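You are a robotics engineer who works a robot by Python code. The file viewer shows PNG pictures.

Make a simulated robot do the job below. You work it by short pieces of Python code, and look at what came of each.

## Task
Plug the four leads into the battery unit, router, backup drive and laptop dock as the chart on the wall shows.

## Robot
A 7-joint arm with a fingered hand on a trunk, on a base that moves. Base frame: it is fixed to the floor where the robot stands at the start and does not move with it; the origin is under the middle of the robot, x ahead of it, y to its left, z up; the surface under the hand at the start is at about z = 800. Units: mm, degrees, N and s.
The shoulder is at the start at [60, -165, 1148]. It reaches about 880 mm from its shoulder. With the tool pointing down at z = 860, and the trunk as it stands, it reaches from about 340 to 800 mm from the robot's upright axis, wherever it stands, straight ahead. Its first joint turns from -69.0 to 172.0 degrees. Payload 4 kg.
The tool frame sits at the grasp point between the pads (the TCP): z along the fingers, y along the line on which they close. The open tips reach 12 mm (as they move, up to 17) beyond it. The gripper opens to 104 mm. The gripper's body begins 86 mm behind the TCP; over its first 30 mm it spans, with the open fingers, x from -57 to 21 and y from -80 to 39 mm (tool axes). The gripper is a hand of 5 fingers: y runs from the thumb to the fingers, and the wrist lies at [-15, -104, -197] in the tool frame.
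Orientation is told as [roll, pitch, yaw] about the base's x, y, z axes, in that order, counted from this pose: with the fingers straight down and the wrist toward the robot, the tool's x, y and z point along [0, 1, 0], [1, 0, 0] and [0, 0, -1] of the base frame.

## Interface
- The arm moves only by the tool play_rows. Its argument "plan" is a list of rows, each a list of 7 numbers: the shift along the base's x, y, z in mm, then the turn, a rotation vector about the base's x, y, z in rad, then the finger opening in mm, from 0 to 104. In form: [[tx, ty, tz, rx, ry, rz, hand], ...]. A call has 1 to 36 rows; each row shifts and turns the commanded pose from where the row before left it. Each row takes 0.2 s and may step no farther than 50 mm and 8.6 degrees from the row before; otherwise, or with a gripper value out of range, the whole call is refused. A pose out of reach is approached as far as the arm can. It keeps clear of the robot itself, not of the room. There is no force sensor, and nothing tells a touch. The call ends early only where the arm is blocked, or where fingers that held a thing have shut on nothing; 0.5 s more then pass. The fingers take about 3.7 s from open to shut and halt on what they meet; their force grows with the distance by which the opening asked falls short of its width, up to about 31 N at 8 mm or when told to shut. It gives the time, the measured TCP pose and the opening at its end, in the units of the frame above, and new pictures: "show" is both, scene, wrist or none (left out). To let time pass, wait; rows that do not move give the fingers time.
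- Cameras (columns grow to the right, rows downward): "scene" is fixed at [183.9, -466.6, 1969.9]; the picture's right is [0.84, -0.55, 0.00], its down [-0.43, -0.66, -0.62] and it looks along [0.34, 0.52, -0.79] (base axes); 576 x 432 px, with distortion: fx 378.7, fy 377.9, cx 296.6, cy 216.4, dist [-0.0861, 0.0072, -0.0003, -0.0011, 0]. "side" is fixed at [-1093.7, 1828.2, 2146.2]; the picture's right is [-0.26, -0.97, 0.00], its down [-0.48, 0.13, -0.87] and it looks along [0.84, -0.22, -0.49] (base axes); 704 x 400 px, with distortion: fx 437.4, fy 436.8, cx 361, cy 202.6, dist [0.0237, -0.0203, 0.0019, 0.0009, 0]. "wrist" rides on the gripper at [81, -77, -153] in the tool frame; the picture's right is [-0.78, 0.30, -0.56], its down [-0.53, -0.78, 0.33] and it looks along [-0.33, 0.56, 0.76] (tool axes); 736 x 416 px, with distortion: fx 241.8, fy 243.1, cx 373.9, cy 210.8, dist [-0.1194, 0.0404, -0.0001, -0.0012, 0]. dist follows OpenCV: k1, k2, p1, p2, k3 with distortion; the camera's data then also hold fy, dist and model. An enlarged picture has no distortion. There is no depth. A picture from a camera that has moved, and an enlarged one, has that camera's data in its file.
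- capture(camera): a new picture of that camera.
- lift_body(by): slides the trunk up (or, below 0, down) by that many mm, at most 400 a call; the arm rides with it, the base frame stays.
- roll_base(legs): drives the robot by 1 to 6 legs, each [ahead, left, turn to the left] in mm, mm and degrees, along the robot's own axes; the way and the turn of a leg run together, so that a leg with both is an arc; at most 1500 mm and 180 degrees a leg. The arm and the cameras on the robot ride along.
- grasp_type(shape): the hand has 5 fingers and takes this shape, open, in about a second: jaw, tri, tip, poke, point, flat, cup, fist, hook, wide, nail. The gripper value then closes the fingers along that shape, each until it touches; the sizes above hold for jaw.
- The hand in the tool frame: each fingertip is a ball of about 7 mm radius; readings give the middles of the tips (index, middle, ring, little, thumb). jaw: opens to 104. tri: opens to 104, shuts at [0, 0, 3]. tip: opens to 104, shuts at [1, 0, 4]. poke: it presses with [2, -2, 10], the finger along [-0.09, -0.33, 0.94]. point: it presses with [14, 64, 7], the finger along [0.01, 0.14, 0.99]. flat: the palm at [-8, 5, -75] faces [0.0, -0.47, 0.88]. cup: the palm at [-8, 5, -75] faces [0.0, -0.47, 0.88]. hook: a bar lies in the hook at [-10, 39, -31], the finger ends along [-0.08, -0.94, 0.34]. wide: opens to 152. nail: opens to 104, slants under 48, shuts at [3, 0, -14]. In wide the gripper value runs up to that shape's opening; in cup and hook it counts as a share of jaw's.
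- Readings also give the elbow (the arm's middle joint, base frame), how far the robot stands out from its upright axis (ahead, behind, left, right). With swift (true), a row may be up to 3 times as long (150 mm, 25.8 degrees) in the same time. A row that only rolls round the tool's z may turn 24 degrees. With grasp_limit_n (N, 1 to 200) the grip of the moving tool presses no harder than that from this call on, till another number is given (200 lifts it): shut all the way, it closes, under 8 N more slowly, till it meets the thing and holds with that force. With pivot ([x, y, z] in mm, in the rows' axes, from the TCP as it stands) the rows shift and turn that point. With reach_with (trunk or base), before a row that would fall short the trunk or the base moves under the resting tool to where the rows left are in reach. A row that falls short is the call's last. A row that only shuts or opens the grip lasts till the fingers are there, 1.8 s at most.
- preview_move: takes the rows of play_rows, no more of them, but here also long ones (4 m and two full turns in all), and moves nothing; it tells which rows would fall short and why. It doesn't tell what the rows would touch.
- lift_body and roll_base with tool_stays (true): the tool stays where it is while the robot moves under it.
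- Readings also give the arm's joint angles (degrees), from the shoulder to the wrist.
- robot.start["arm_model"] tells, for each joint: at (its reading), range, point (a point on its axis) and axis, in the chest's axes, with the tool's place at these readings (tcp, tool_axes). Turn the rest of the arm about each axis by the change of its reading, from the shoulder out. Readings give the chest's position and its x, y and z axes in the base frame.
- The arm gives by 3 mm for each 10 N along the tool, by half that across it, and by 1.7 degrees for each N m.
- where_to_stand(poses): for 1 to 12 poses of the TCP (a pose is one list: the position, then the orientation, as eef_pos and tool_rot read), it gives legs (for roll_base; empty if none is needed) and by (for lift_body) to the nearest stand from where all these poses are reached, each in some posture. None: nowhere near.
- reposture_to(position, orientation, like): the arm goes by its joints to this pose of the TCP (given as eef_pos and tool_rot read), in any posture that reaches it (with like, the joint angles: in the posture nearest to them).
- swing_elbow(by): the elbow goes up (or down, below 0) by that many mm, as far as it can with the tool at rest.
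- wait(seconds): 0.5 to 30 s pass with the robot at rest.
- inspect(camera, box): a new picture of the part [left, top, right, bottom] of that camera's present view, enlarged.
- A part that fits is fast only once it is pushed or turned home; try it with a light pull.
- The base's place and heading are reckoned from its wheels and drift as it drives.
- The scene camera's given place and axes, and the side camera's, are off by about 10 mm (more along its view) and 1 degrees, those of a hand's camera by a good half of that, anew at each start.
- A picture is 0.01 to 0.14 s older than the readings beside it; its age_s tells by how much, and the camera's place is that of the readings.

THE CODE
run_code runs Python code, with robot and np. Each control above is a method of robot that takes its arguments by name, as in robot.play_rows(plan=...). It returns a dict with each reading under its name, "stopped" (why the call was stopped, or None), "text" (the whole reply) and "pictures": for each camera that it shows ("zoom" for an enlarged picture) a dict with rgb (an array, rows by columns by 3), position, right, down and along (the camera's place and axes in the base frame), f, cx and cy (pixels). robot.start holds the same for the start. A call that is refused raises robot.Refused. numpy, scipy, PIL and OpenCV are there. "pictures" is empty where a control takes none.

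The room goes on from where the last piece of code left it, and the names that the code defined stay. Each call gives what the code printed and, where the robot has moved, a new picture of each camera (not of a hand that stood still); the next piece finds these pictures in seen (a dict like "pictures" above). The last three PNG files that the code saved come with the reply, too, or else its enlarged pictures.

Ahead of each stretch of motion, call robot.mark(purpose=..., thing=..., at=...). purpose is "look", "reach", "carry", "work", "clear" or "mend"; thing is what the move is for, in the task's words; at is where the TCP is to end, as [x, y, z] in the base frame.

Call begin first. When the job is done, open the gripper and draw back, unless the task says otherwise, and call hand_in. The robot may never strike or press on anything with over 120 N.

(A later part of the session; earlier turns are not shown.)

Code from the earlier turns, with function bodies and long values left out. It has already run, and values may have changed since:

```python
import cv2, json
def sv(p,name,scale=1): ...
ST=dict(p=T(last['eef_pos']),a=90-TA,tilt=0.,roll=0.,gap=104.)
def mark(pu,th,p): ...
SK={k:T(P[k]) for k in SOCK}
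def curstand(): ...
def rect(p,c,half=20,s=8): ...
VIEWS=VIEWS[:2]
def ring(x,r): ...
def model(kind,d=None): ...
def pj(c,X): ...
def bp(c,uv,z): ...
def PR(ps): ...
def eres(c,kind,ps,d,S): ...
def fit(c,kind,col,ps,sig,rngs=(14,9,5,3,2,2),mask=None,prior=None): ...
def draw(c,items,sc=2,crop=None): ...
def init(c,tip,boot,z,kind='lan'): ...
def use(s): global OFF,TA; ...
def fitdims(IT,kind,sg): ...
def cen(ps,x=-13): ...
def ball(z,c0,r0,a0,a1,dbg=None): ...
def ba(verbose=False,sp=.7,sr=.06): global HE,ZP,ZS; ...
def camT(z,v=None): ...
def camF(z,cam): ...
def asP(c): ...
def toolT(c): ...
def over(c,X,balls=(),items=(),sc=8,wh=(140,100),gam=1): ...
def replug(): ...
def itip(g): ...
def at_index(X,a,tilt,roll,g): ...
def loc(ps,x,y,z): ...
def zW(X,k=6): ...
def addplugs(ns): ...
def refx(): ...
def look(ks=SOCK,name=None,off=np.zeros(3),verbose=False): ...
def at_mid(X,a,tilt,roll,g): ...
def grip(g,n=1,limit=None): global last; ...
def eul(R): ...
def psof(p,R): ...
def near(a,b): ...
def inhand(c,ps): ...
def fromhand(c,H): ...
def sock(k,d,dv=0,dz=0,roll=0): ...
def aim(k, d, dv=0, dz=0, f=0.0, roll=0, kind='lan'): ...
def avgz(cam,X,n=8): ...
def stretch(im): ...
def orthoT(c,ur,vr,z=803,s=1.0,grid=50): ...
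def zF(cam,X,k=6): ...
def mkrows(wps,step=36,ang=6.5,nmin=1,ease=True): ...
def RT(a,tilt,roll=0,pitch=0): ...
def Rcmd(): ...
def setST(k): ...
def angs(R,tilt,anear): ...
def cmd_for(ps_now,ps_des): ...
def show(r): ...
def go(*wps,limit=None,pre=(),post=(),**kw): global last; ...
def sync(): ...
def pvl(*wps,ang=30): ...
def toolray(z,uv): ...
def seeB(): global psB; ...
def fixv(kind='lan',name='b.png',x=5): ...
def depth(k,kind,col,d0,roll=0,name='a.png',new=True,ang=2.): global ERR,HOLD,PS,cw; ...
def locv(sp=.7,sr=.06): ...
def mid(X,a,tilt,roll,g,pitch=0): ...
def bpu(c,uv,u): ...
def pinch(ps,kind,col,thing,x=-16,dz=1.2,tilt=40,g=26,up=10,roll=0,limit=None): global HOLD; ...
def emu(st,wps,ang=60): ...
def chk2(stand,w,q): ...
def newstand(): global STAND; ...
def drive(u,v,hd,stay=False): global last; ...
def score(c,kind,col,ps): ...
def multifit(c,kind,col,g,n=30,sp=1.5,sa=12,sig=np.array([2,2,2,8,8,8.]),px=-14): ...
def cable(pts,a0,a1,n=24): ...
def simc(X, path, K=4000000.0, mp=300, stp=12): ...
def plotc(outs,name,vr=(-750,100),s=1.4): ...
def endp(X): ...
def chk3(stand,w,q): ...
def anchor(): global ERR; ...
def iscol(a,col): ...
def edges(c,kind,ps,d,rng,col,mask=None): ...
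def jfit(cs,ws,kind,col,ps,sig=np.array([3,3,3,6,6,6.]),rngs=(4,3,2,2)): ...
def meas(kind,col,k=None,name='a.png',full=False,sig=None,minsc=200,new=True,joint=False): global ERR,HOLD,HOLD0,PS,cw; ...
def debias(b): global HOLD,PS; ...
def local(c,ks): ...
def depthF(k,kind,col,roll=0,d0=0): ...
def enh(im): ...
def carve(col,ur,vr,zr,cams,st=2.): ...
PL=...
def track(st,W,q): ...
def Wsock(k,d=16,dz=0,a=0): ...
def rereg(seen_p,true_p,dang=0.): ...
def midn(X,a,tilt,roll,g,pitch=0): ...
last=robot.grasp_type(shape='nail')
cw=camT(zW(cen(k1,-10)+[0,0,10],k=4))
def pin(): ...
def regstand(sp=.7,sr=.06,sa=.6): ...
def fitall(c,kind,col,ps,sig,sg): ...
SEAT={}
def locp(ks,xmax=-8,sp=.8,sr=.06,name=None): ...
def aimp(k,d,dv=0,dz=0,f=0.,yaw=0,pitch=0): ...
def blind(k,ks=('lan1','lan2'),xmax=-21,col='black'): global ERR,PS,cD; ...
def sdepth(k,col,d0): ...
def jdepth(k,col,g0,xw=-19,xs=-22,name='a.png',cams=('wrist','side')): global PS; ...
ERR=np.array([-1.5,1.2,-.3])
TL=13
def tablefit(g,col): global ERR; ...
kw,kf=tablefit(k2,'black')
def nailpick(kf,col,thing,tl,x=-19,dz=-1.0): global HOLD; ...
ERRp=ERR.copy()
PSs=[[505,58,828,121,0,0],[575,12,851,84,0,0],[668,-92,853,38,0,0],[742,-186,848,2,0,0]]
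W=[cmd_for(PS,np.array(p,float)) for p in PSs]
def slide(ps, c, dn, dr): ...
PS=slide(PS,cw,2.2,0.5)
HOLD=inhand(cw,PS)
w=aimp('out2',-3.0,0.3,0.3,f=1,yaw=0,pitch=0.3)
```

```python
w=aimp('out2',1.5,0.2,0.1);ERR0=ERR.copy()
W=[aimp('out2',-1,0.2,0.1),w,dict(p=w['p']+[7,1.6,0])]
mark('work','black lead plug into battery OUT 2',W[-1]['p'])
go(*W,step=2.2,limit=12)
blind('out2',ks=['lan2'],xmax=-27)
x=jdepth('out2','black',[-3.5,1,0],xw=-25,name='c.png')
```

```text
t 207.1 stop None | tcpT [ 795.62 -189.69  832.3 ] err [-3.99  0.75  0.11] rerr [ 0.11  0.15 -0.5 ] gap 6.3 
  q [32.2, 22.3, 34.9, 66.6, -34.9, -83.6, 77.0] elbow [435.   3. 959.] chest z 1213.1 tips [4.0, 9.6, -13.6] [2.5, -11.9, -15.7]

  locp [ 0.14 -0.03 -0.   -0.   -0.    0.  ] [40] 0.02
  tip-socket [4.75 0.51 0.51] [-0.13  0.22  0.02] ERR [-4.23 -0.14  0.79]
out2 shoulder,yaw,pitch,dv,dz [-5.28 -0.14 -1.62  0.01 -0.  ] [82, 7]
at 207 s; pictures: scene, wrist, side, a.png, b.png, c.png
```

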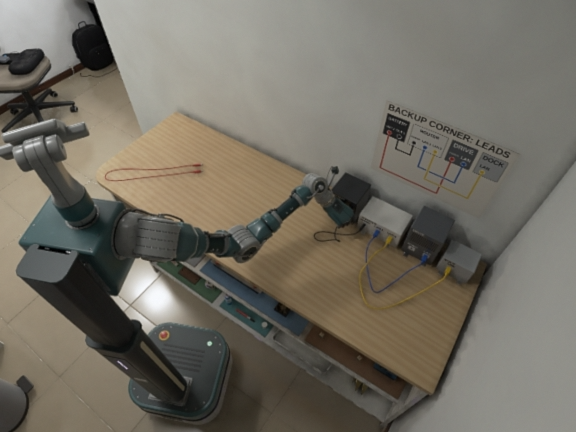

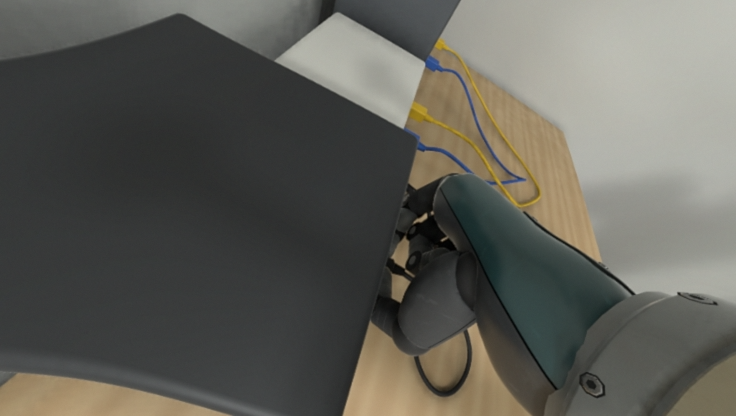

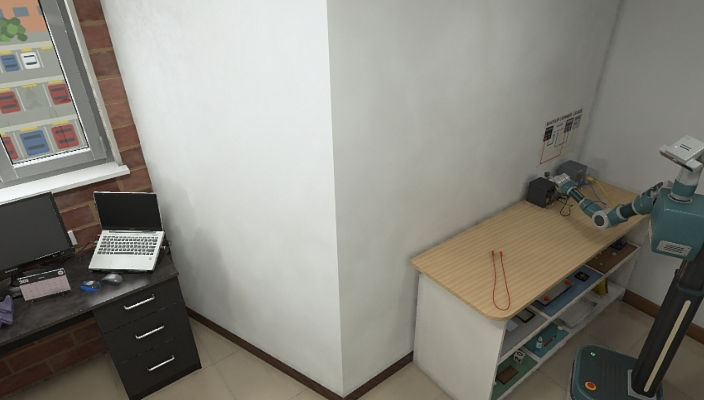

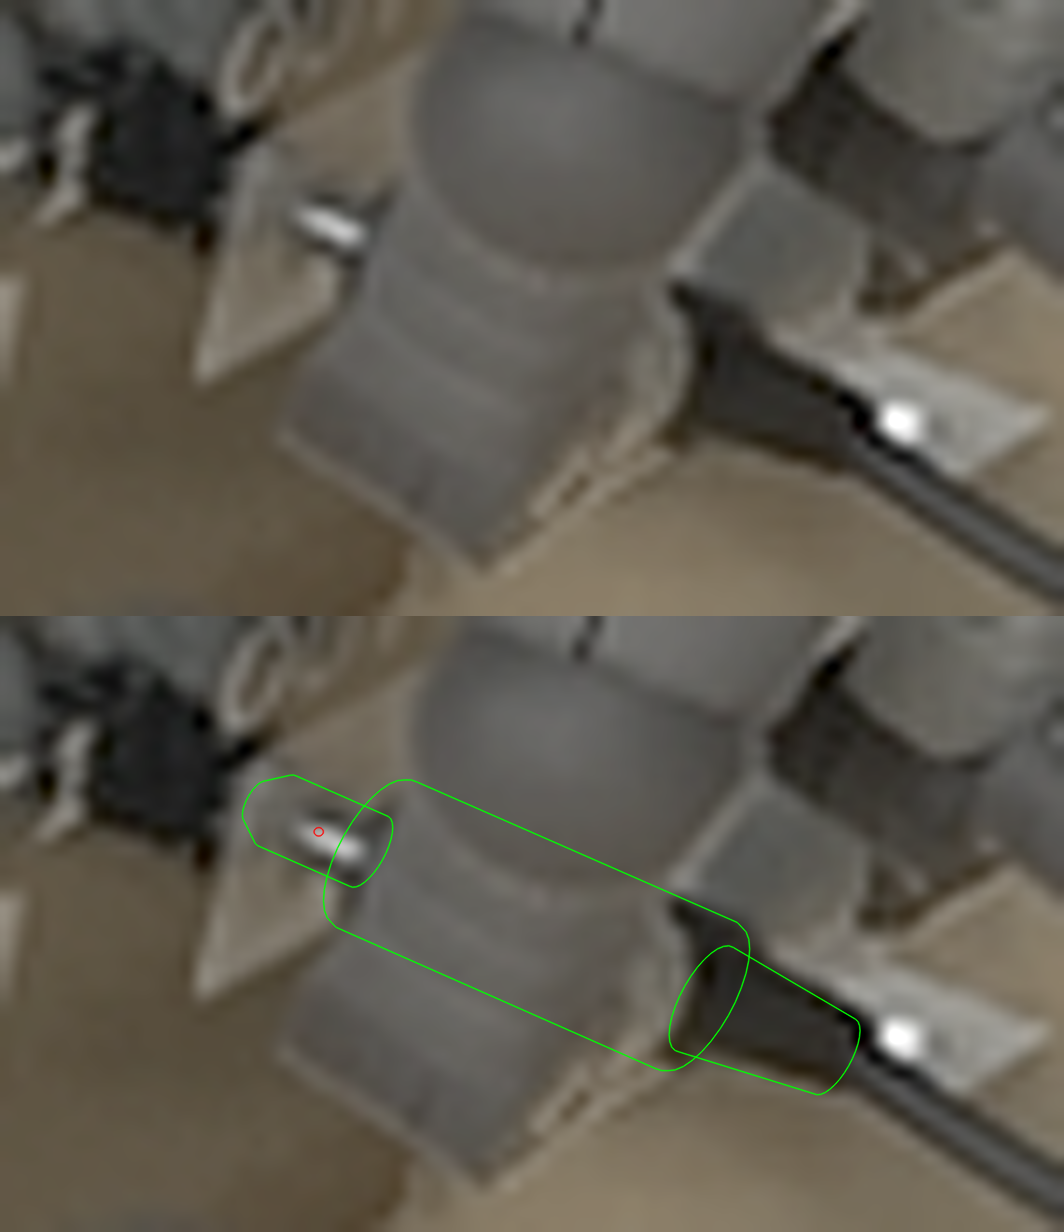

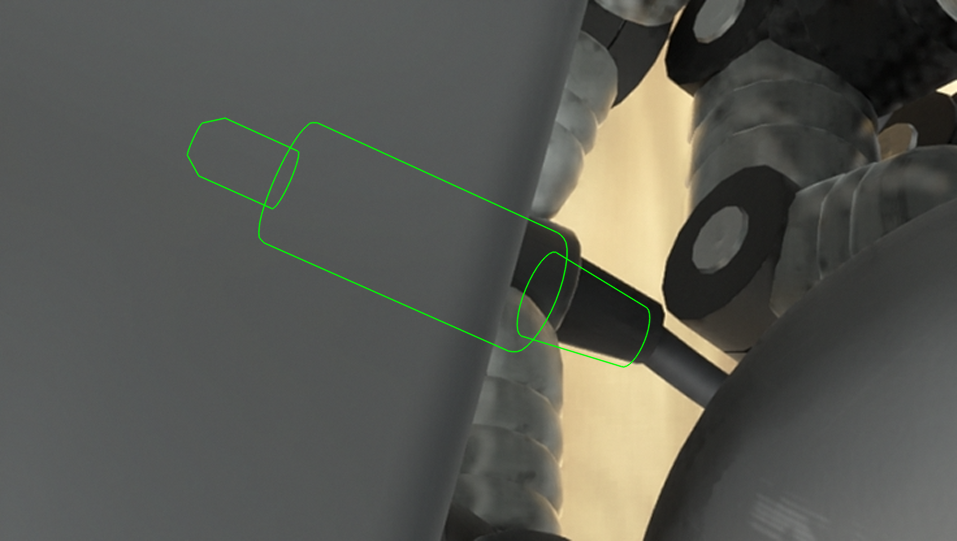

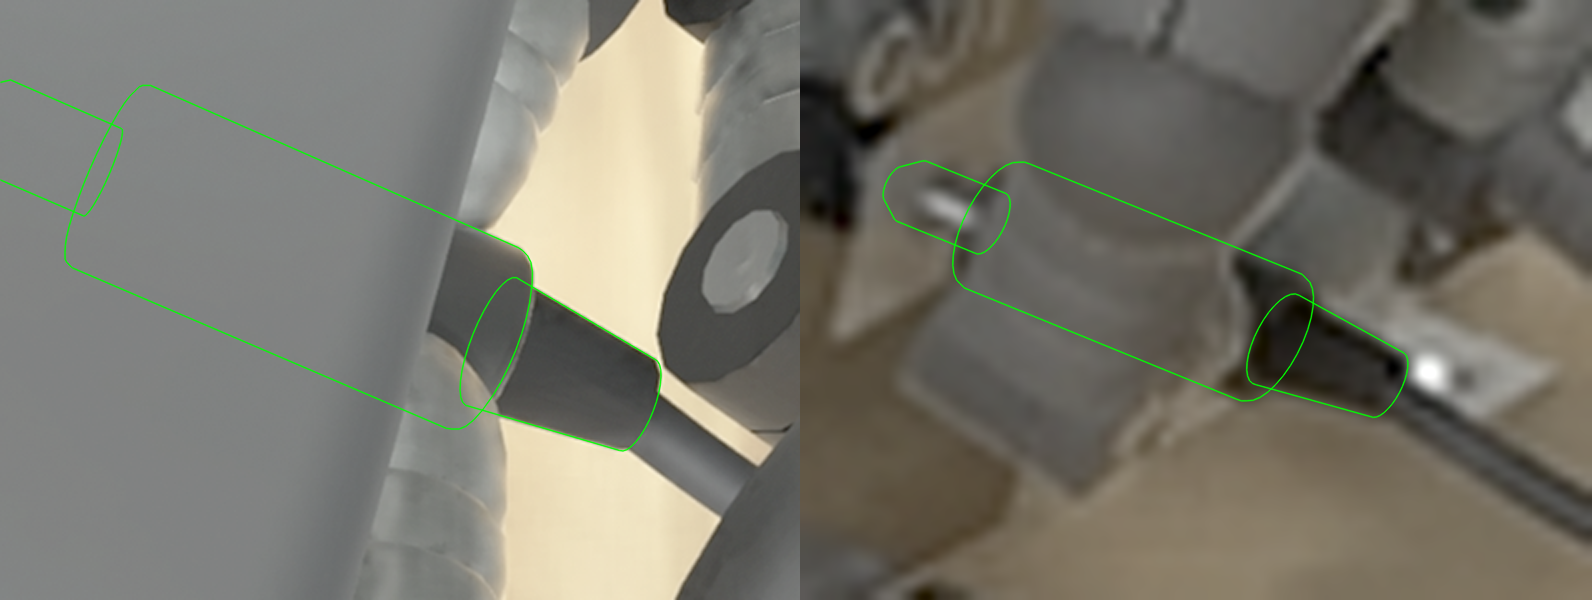

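```python
w=dict(p=ST['p']+[8,0.8,-0.9])
mark('work','black lead plug into battery OUT 2',w['p'])
go(w,step=2.2,limit=13)
blind('out2',ks=['lan2'],xmax=-27)
x=jdepth('out2','black',[-1,1,0],xw=-29,name='c.png')
```

```text
t 208.3 stop None | tcpT [ 802.07 -188.58  831.1 ] err [-5.54  1.07 -0.19] rerr [ 0.11  0.15 -0.5 ] gap 6.0 
  q [33.7, 22.8, 34.3, 64.0, -35.4, -82.7, 77.9] elbow [442.   2. 966.] chest z 1214.0 tips [3.4, 9.0, -13.7] [2.5, -11.9, -15.7]

  locp [ 0.36 -0.4   0.47 -0.02 -0.    0.01] [37] 0.66
  tip-socket [11.12  2.5   0.32] [-0.3   0.29 -0.03] ERR [-5.85  1.13  1.47]
out2 shoulder,yaw,pitch,dv,dz [-0.29 -3.39 -0.17  0.01  0.  ] [13, 7]
at 208 s; pictures: scene, wrist, side, a.png, b.png, c.png
```

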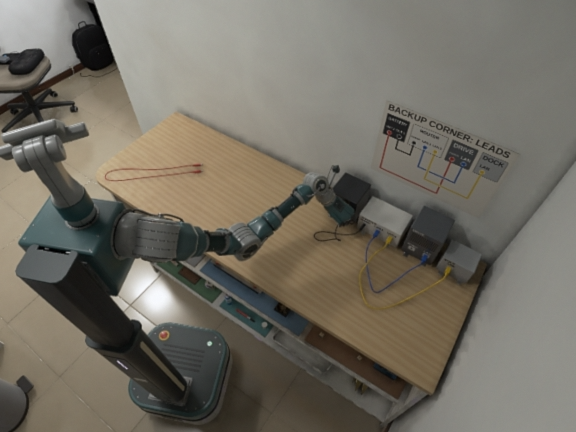

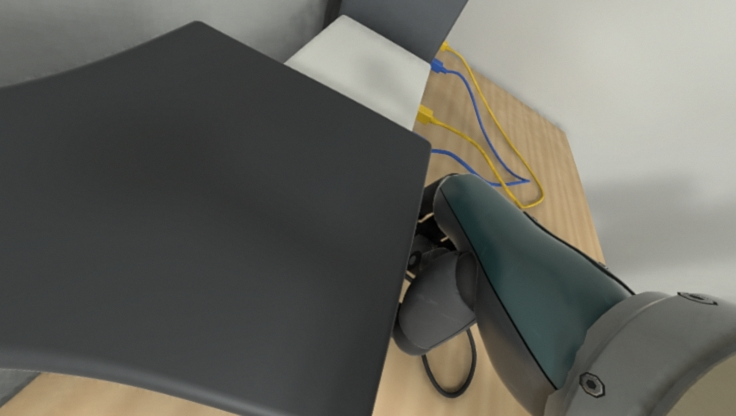

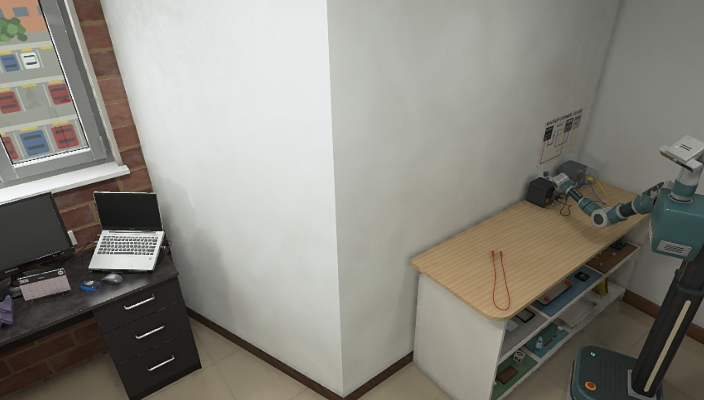

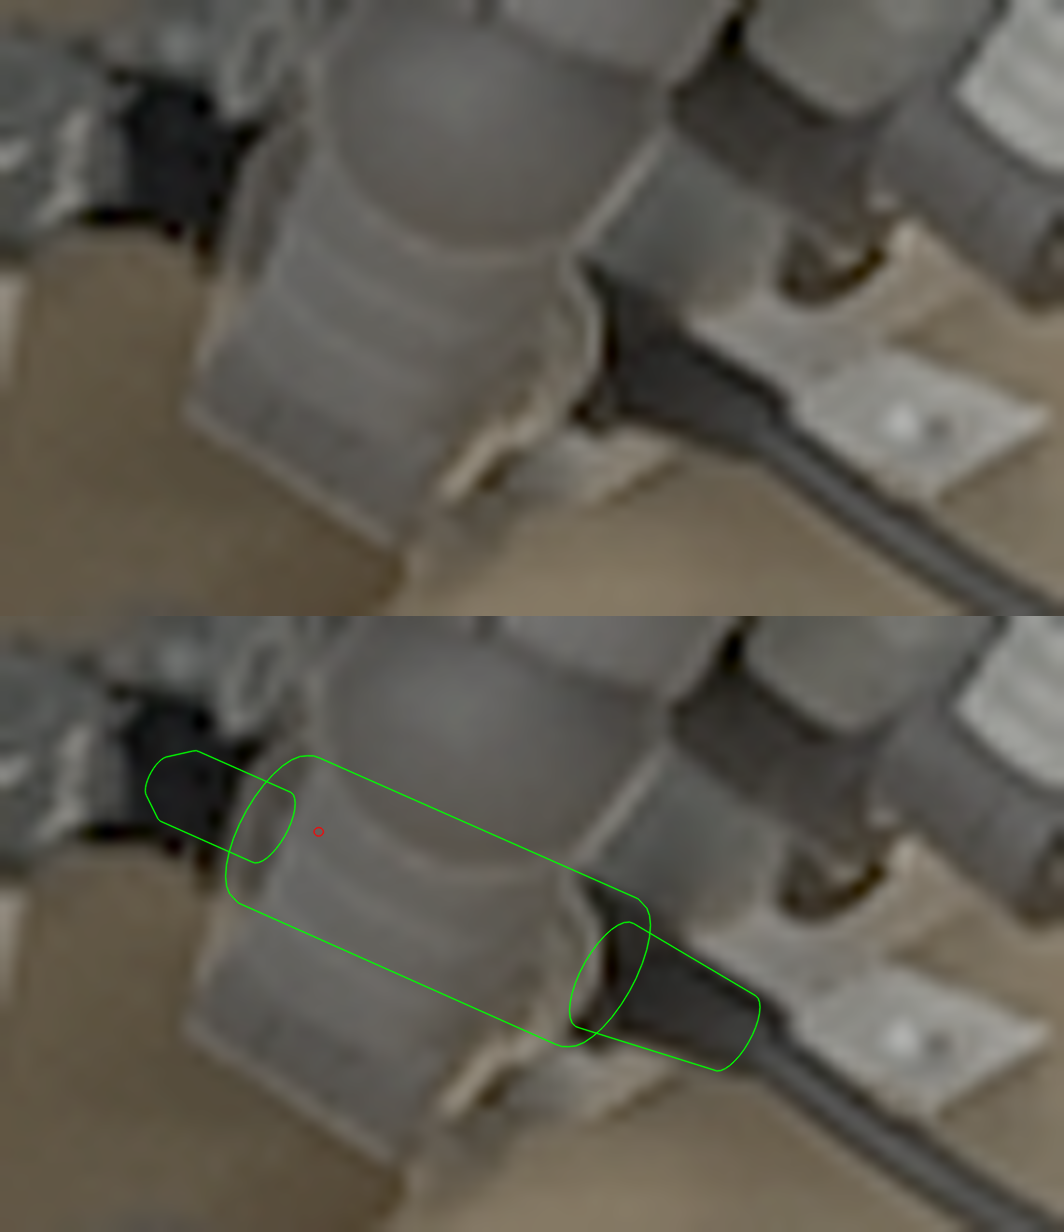

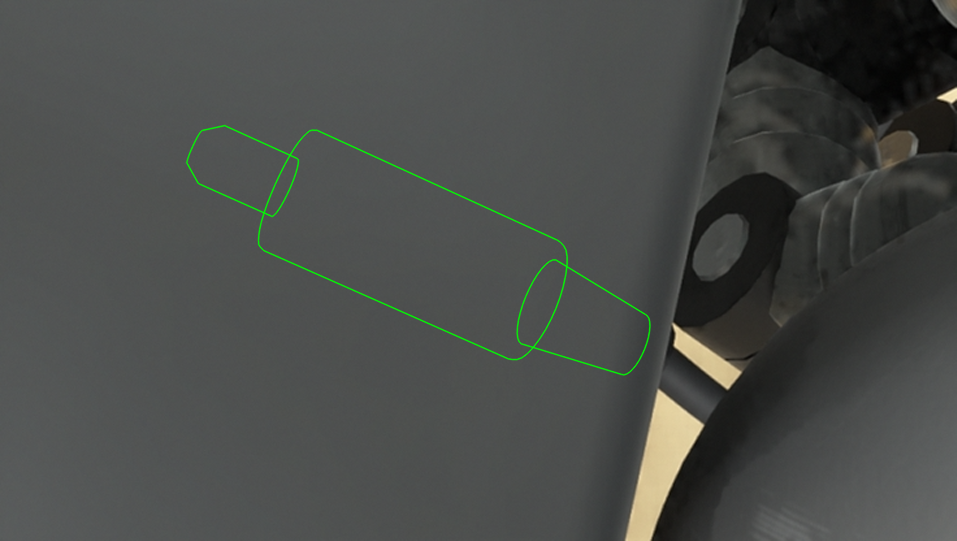

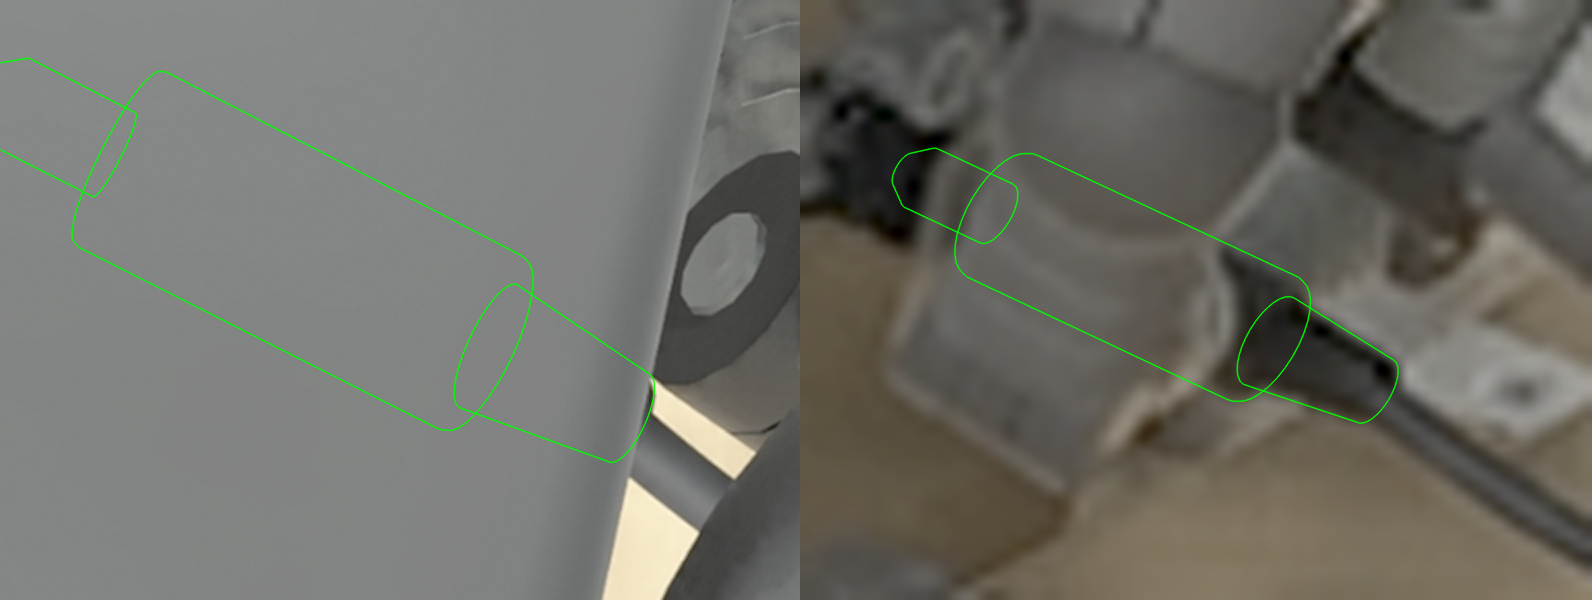

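```python
w=dict(p=ST['p']+[3,-0.4,-0.2])
mark('work','black lead plug into battery OUT 2',w['p'])
go(w,step=2.2,limit=13)
blind('out2',ks=['lan2'],xmax=-27)
x=jdepth('out2','black',[0,-1,0],xw=-33,name='c.png')
```

```text
t 209.0 stop None | tcpT [ 803.62 -188.08  833.  ] err [-6.99  1.97  1.91] rerr [ 0.11  0.15 -0.5 ] gap 6.0 
  q [34.0, 23.1, 34.3, 63.3, -35.4, -82.5, 78.0] elbow [440.   5. 968.] chest z 1214.4 tips [3.4, 9.0, -13.8] [1.5, -11.9, -16.0]

  locp [ 0.38 -0.79  1.11 -0.04  0.    0.01] [38] 0.13
  tip-socket [13.06  0.67  0.43] [-0.3   0.35  0.06] ERR [-6.89 -0.28  1.74]
out2 shoulder,yaw,pitch,dv,dz [ 0.69 -1.76 -1.8   0.    0.  ] [14, 7]
at 209 s; pictures: scene, wrist, side, a.png, b.png, c.png
```

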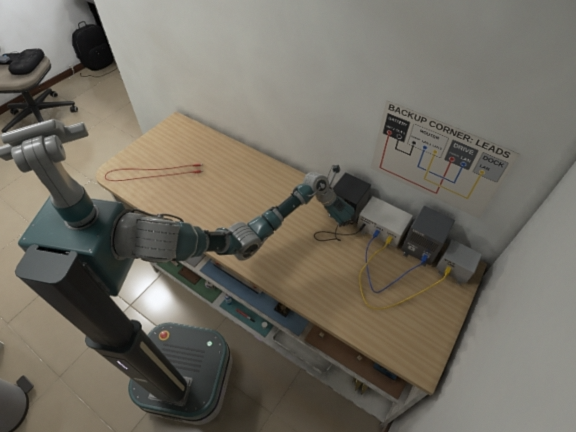

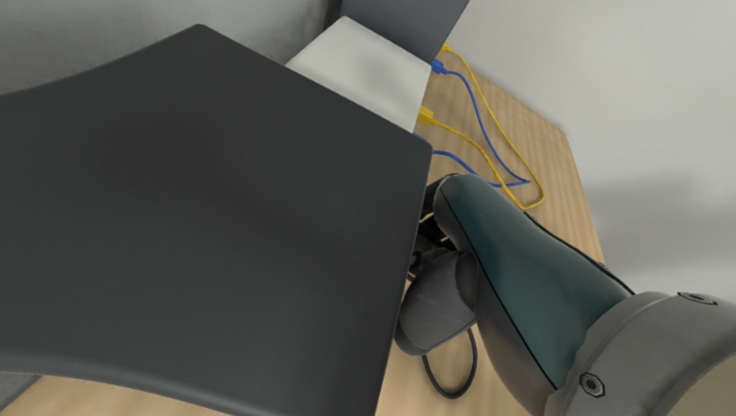

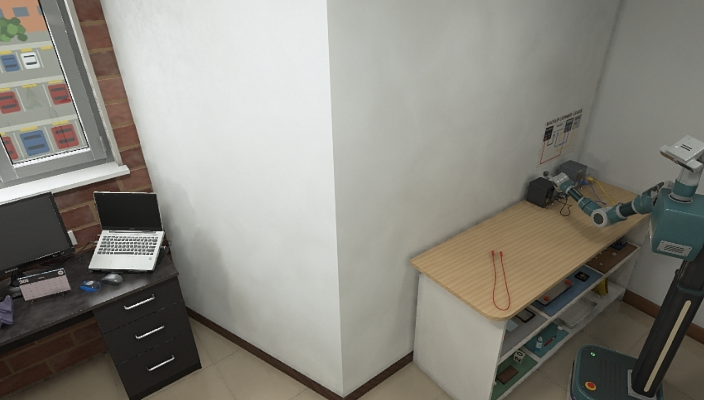

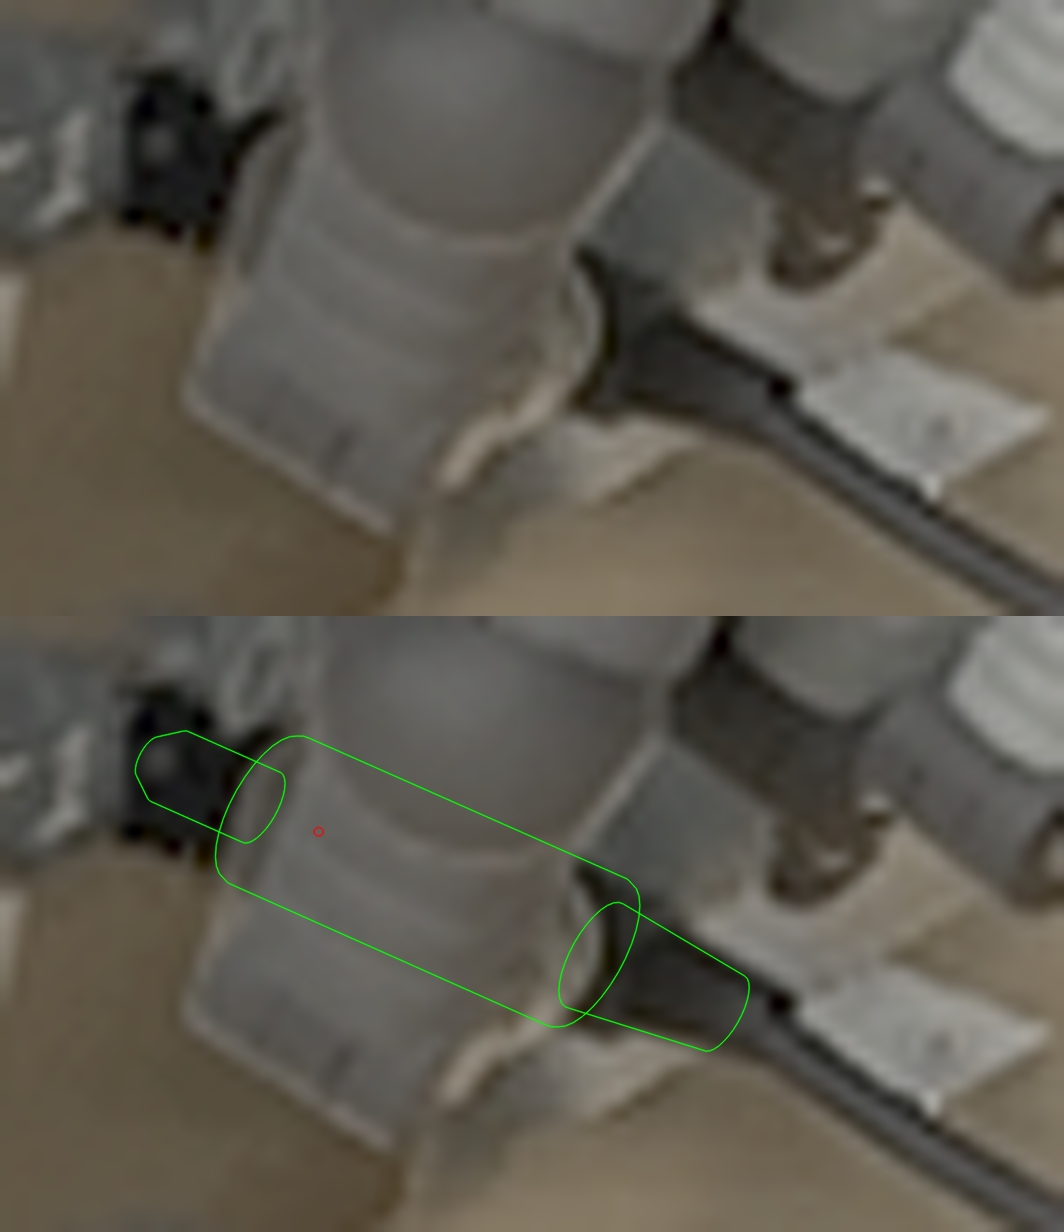

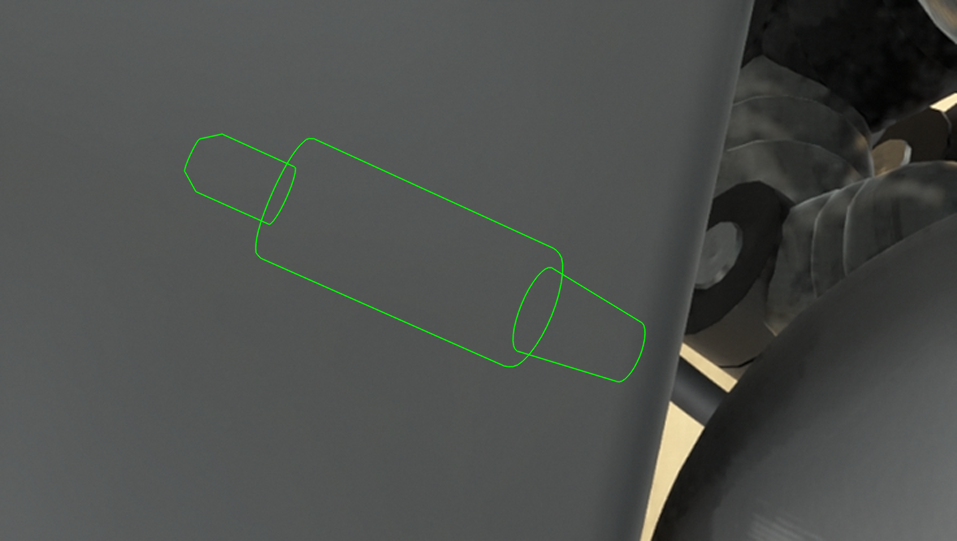

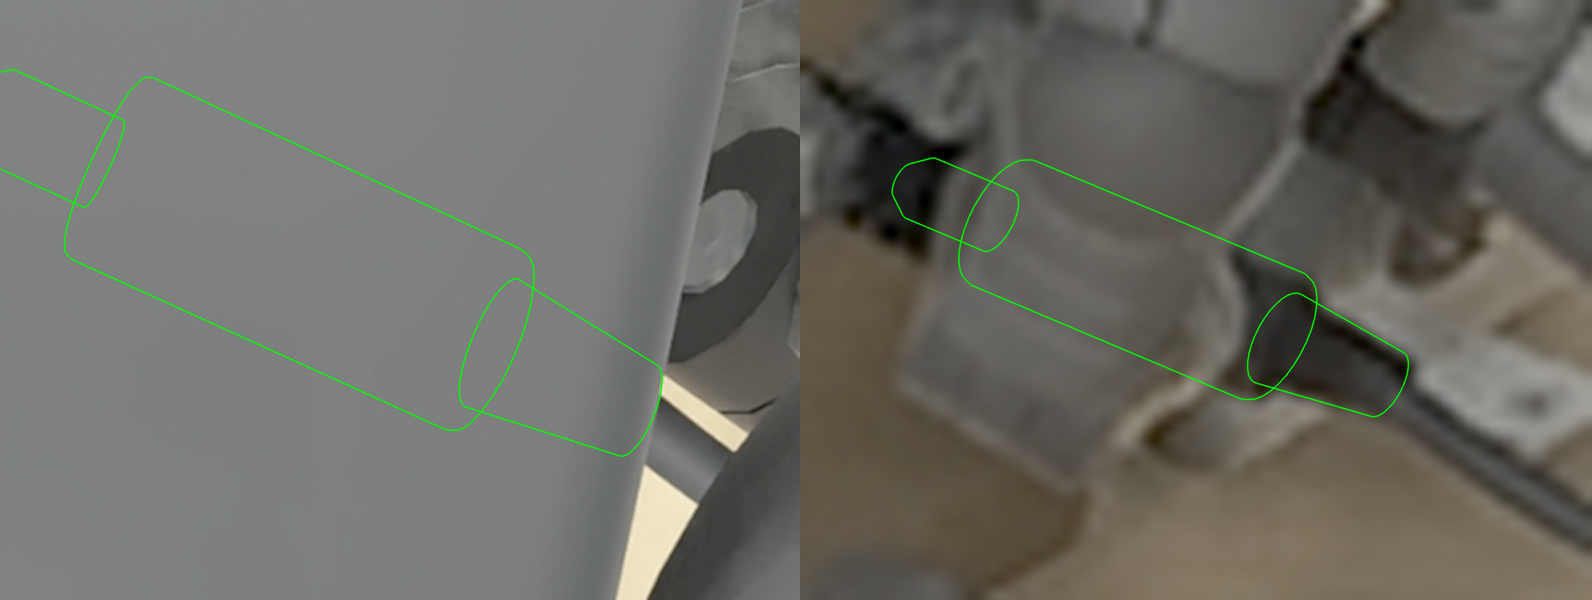

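```python
w=dict(p=ST['p']+[-11.5,-2.4,0.6])
mark('work','black lead plug in battery OUT 2 (light pull)',w['p'])
go(w,step=5,limit=10)
blind('out2',ks=['lan2'],xmax=-27)
x=jdepth('out2','black',[0,-2,0],xw=-31,name='c.png')
r1=PL['r1'];G=loc(r1,-19,0,0);q=np.array(last['joint angles'])
for v in (560,620,680,740):
    st=(95,v,25,1214);Wp=[midn(G+[0,0,70],r1[3],TL,0,18),midn(G,r1[3],TL,0,18),midn([760,400,878],-45,TL,0,18)]
    print(v,*track(st,Wp[:2],q));emu(st,Wp)
pr=[(708,507),(680,542),(640,582),(600,630),(565,685),(535,735),(505,770),(470,785),(445,772),(443,750),(460,717),(500,672),(550,618),(600,566),(650,514),(679,480)]
Xr0,Lr=cable(pr,-51.2,-50.7,n=32);print(Lr)
path=[(731,479,-51.2),(755,455,-48),(755,400,-45),(750,200,-45),(748,0,-45),(745,-280,-45),(745,-440,-5),(819,-458,0)]
o=simc(Xr0,path,K=7e5,mp=250,stp=20);print(endp(o[-1]),[round(x[:,0].min()) for x in o]);plotc([[x] for x in o],'b.png',vr=(-550,850),s=1.1)
```

```text
t 210.2 stop None | tcpT [ 800.91 -188.7   833.3 ] err [1.8  3.74 1.61] rerr [0.21 0.05 0.  ] gap 5.6 
  q [32.5, 22.4, 34.9, 66.4, -34.9, -83.3, 76.8] elbow [435.   5. 960.] chest z 1214.1 tips [3.4, 9.0, -13.8] [3.6, -13.1, -15.7]

  locp [ 0.25  0.06 -0.19  0.01 -0.    0.01] [40] 0.11
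  tip-socket [ 9.42  1.05 -0.07] [ 0.    0.37 -0.09] ERR [0.98 2.31 0.64]
out2 shoulder,yaw,pitch,dv,dz [ 0.92 -3.78 -0.71  0.    0.  ] [47, 7]
560 [  62.43  -15.56   77.7    48.85 -101.3   -94.81  140.1 ] [3. 7.] [ 454.22  627.99 1064.88]
[  95  560   25 1214] 3 every row is in reach

620 [  61.03  -13.02   78.18   54.86 -100.77  -91.47  132.38] [ 6. 10.] [ 459.36  673.95 1056.16]
[  95  620   25 1214] 3 every row is in reach

680 [  60.3    -9.01   79.71   57.95 -100.44  -88.03  126.01] [11. 14.] [ 469.86  712.64 1050.43]
[  95  680   25 1214] 3 every row is in reach

740 [ 59.65  -3.71  81.11  58.54 -99.6  -85.02 120.74] [16. 19.] [ 482.56  743.79 1045.88]
[  95  740   25 1214] 3 every row is in reach

784.9033324184456
[633. 335. 100.] [442, 456, 478, 516, 555, 589, 625, 633]
at 210 s; pictures: scene, wrist, side, a.png, c.png, b.png
```

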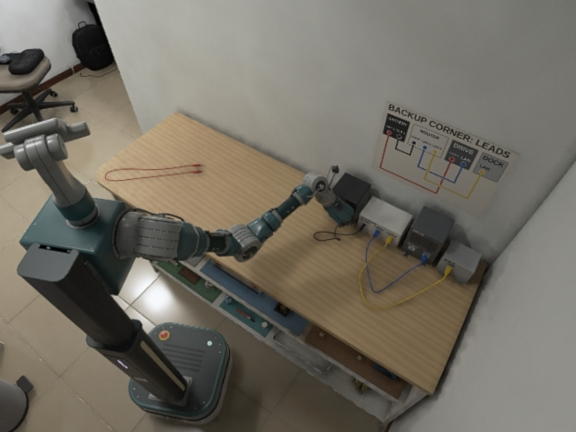

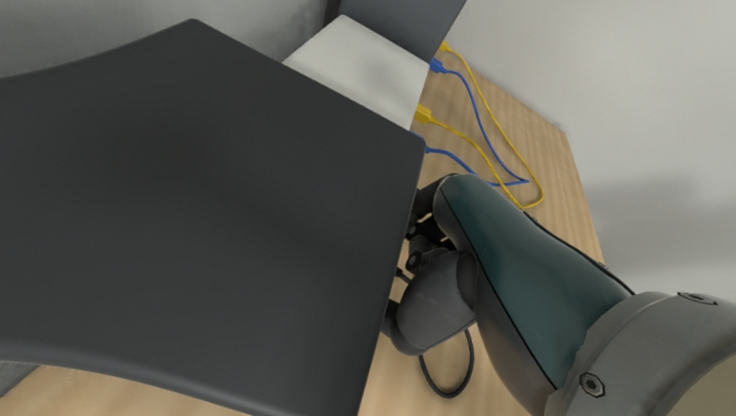

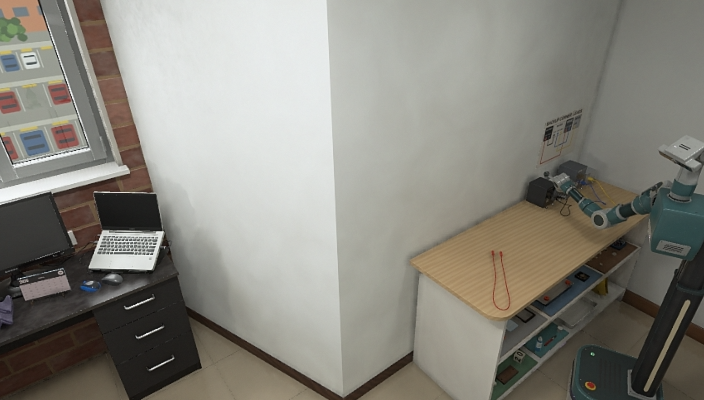

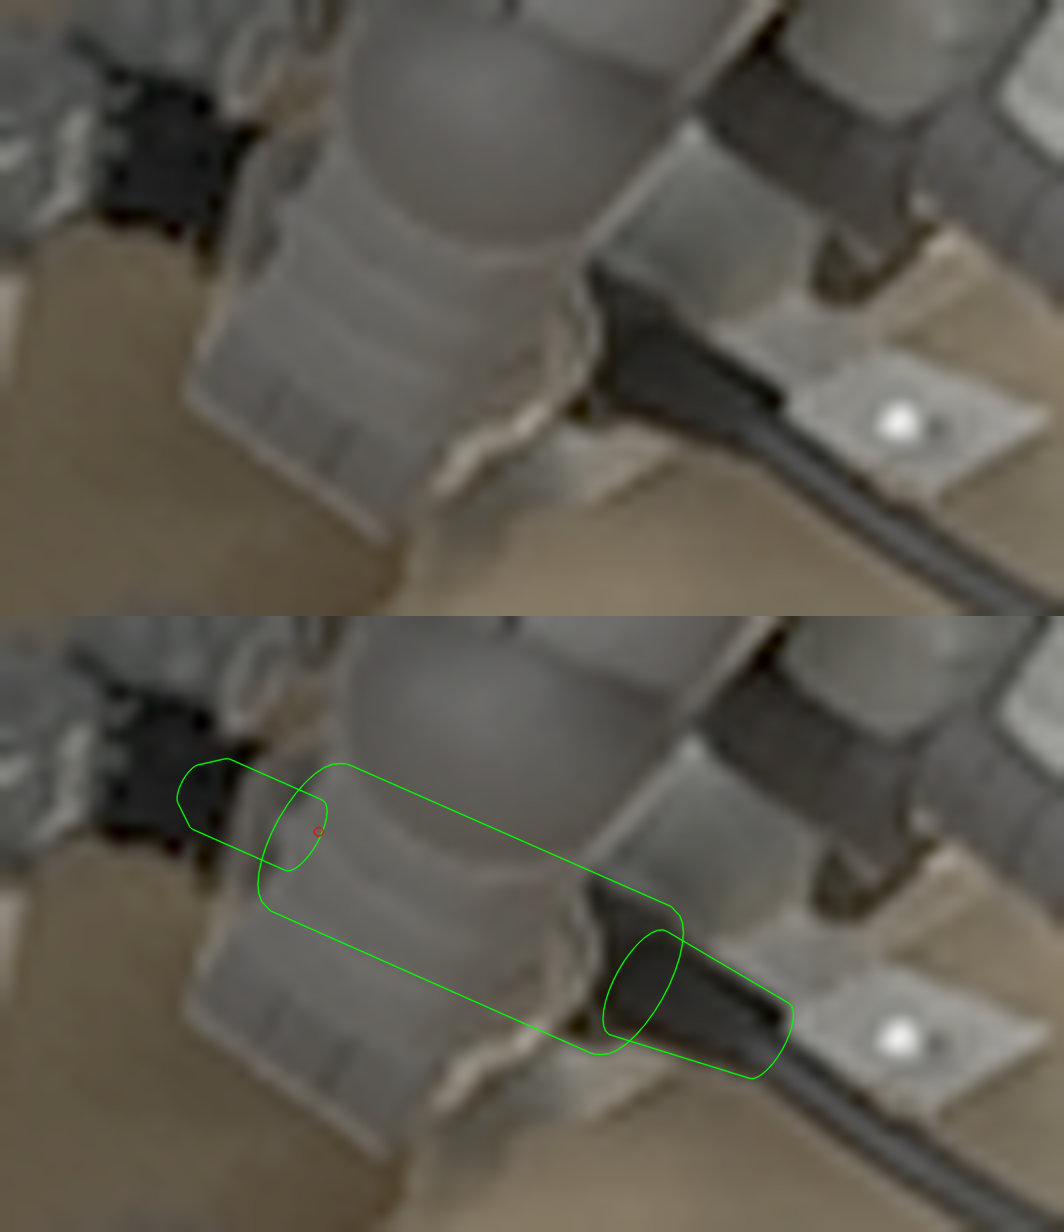

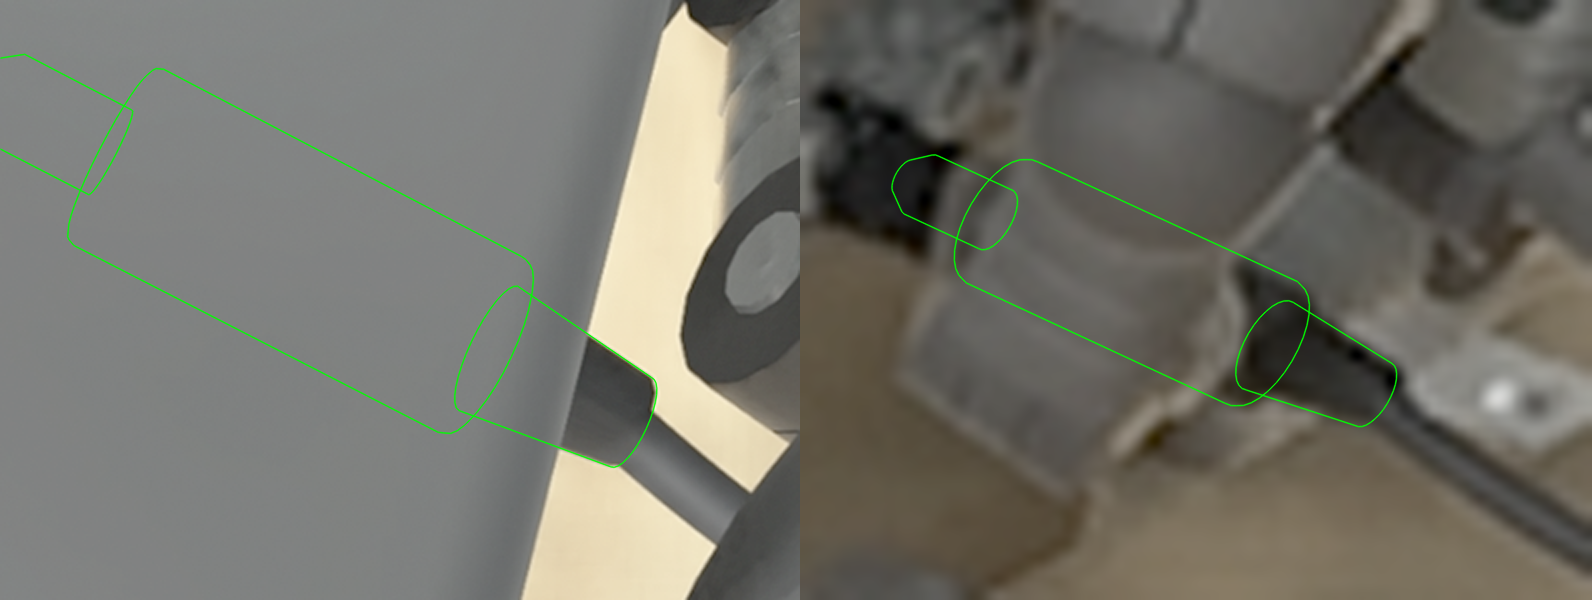

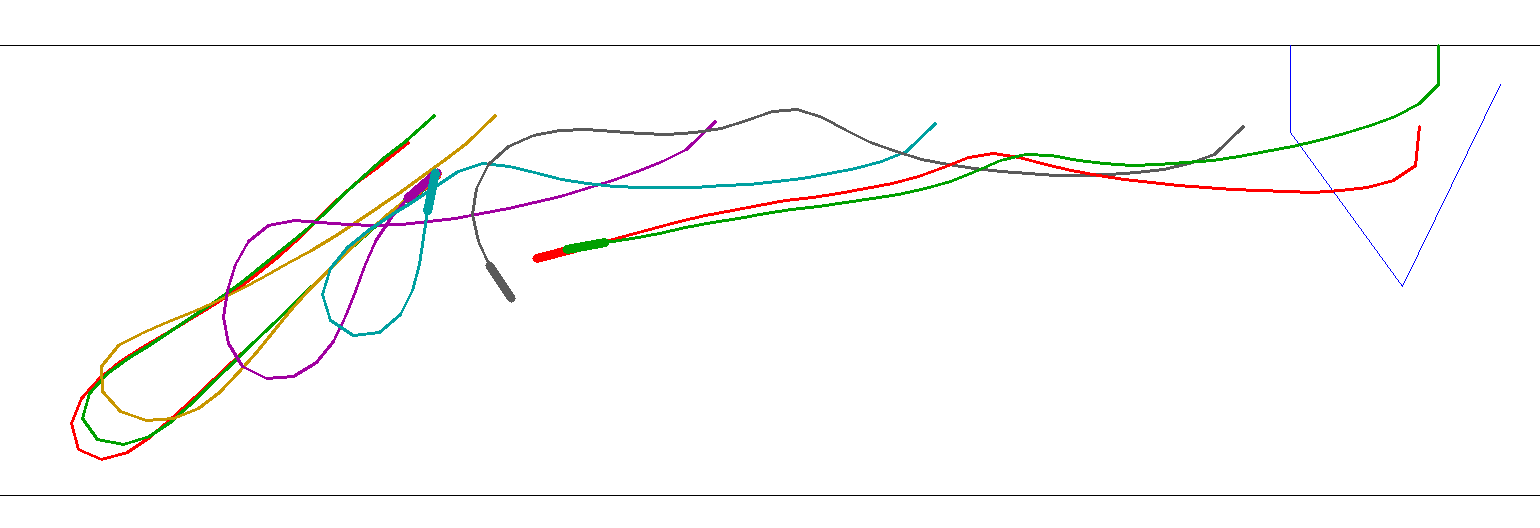

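```python
ERR=np.array([-.5,1.2,.6]);cur=curstand();off=np.array([cur[0]-95,cur[1]-650,0])
c0=SK['out2']+[-18,0,0]
W=[midn(c0+[-10,0,30],0,TL,0,20),midn([755,-120,892],-18,TL,0,19),midn(G+off+[0,0,68],r1[3],TL,0,18)]
if pvl(*W,midn(G+off,r1[3],TL,0,18)):
    mark('clear','black lead plug in battery OUT 2',W[0]['p'])
    go(dict(p=ST['p']+[1.5,0.4,0],gap=20),post=[20],limit=20)
    go(W[0],step=16)
    x=jdepth('out2','black',[0,0,2],xs=-1,name='c.png',cams=('side',))
    assert abs(x[0])<1.2
    mark('reach','red lead, first plug',midn(G,r1[3],TL,0,18)['p'])
    go(*W[1:],step=38,ang=7.5)
    drive(95,645,25.)
    cw=camT(zW(cen(r1,-10)+[-12,-12,0],k=3));sv(draw(cw,[('pow',PL['r1']),('pow',PL['r2'])],1.5),'a.png')
    sv(cv2.resize(zF('side',[720,-300,830],k=5)['rgb'],None,fx=2,fy=2),'b.png')
```

```text
5 every row is in reach

t 211.1 stop None | tcpT [ 798.46 -190.22  832.5 ] err [-2.15  1.82  0.81] rerr [ 0.01  0.05 -0.3 ] gap 17.2 
  q [32.6, 22.6, 34.9, 66.0, -34.9, -83.2, 76.9] elbow [437.   4. 961.] chest z 1213.2 tips [3.3, 14.2, -13.5] [3.7, -18.2, -13.8]
t 212.0 stop None | tcpT [ 790.06 -187.91  859.8 ] err [-2.32  3.08 -1.38] rerr [0.1  0.1  0.07] gap 20.1 
  q [31.8, 22.2, 35.1, 72.5, -34.3, -87.0, 72.8] elbow [434.   4. 956.] chest z 1213.2 tips [3.8, 18.6, -12.8] [2.8, -17.8, -14.9]
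out2 shoulder,yaw,pitch,dv,dz [ 0.03 -0.25  0.69 -0.03  0.06] [17]
t 214.2 stop None | tcpT [714.31  25.04 862.1 ] err [-1.09  3.64  2.05] rerr [-0.34  0.11 -0.05] gap 19.3 
  q [47.7, -5.1, 40.4, 67.6, -72.3, -115.3, 121.6] elbow [446. 184. 995.] chest z 1212.1 tips [3.8, 16.9, -14.3] [3.2, -18.1, -14.0]
t 217.5 stop None | tcpT [716.29 500.36 861.4 ] err [-2.68 -0.8   1.35] rerr [-0.27  0.17  0.05] gap 19.3 
  q [47.7, -5.1, 40.3, 67.5, -72.2, -115.3, 121.6] elbow [445. 662. 992.] chest z 1213.7 tips [3.8, 16.9, -14.3] [3.2, -18.1, -14.0]
stand [  94.3   660.89   24.67 1213.7 ]
at 217 s; pictures: scene, wrist, side, c.png, a.png, b.png
```

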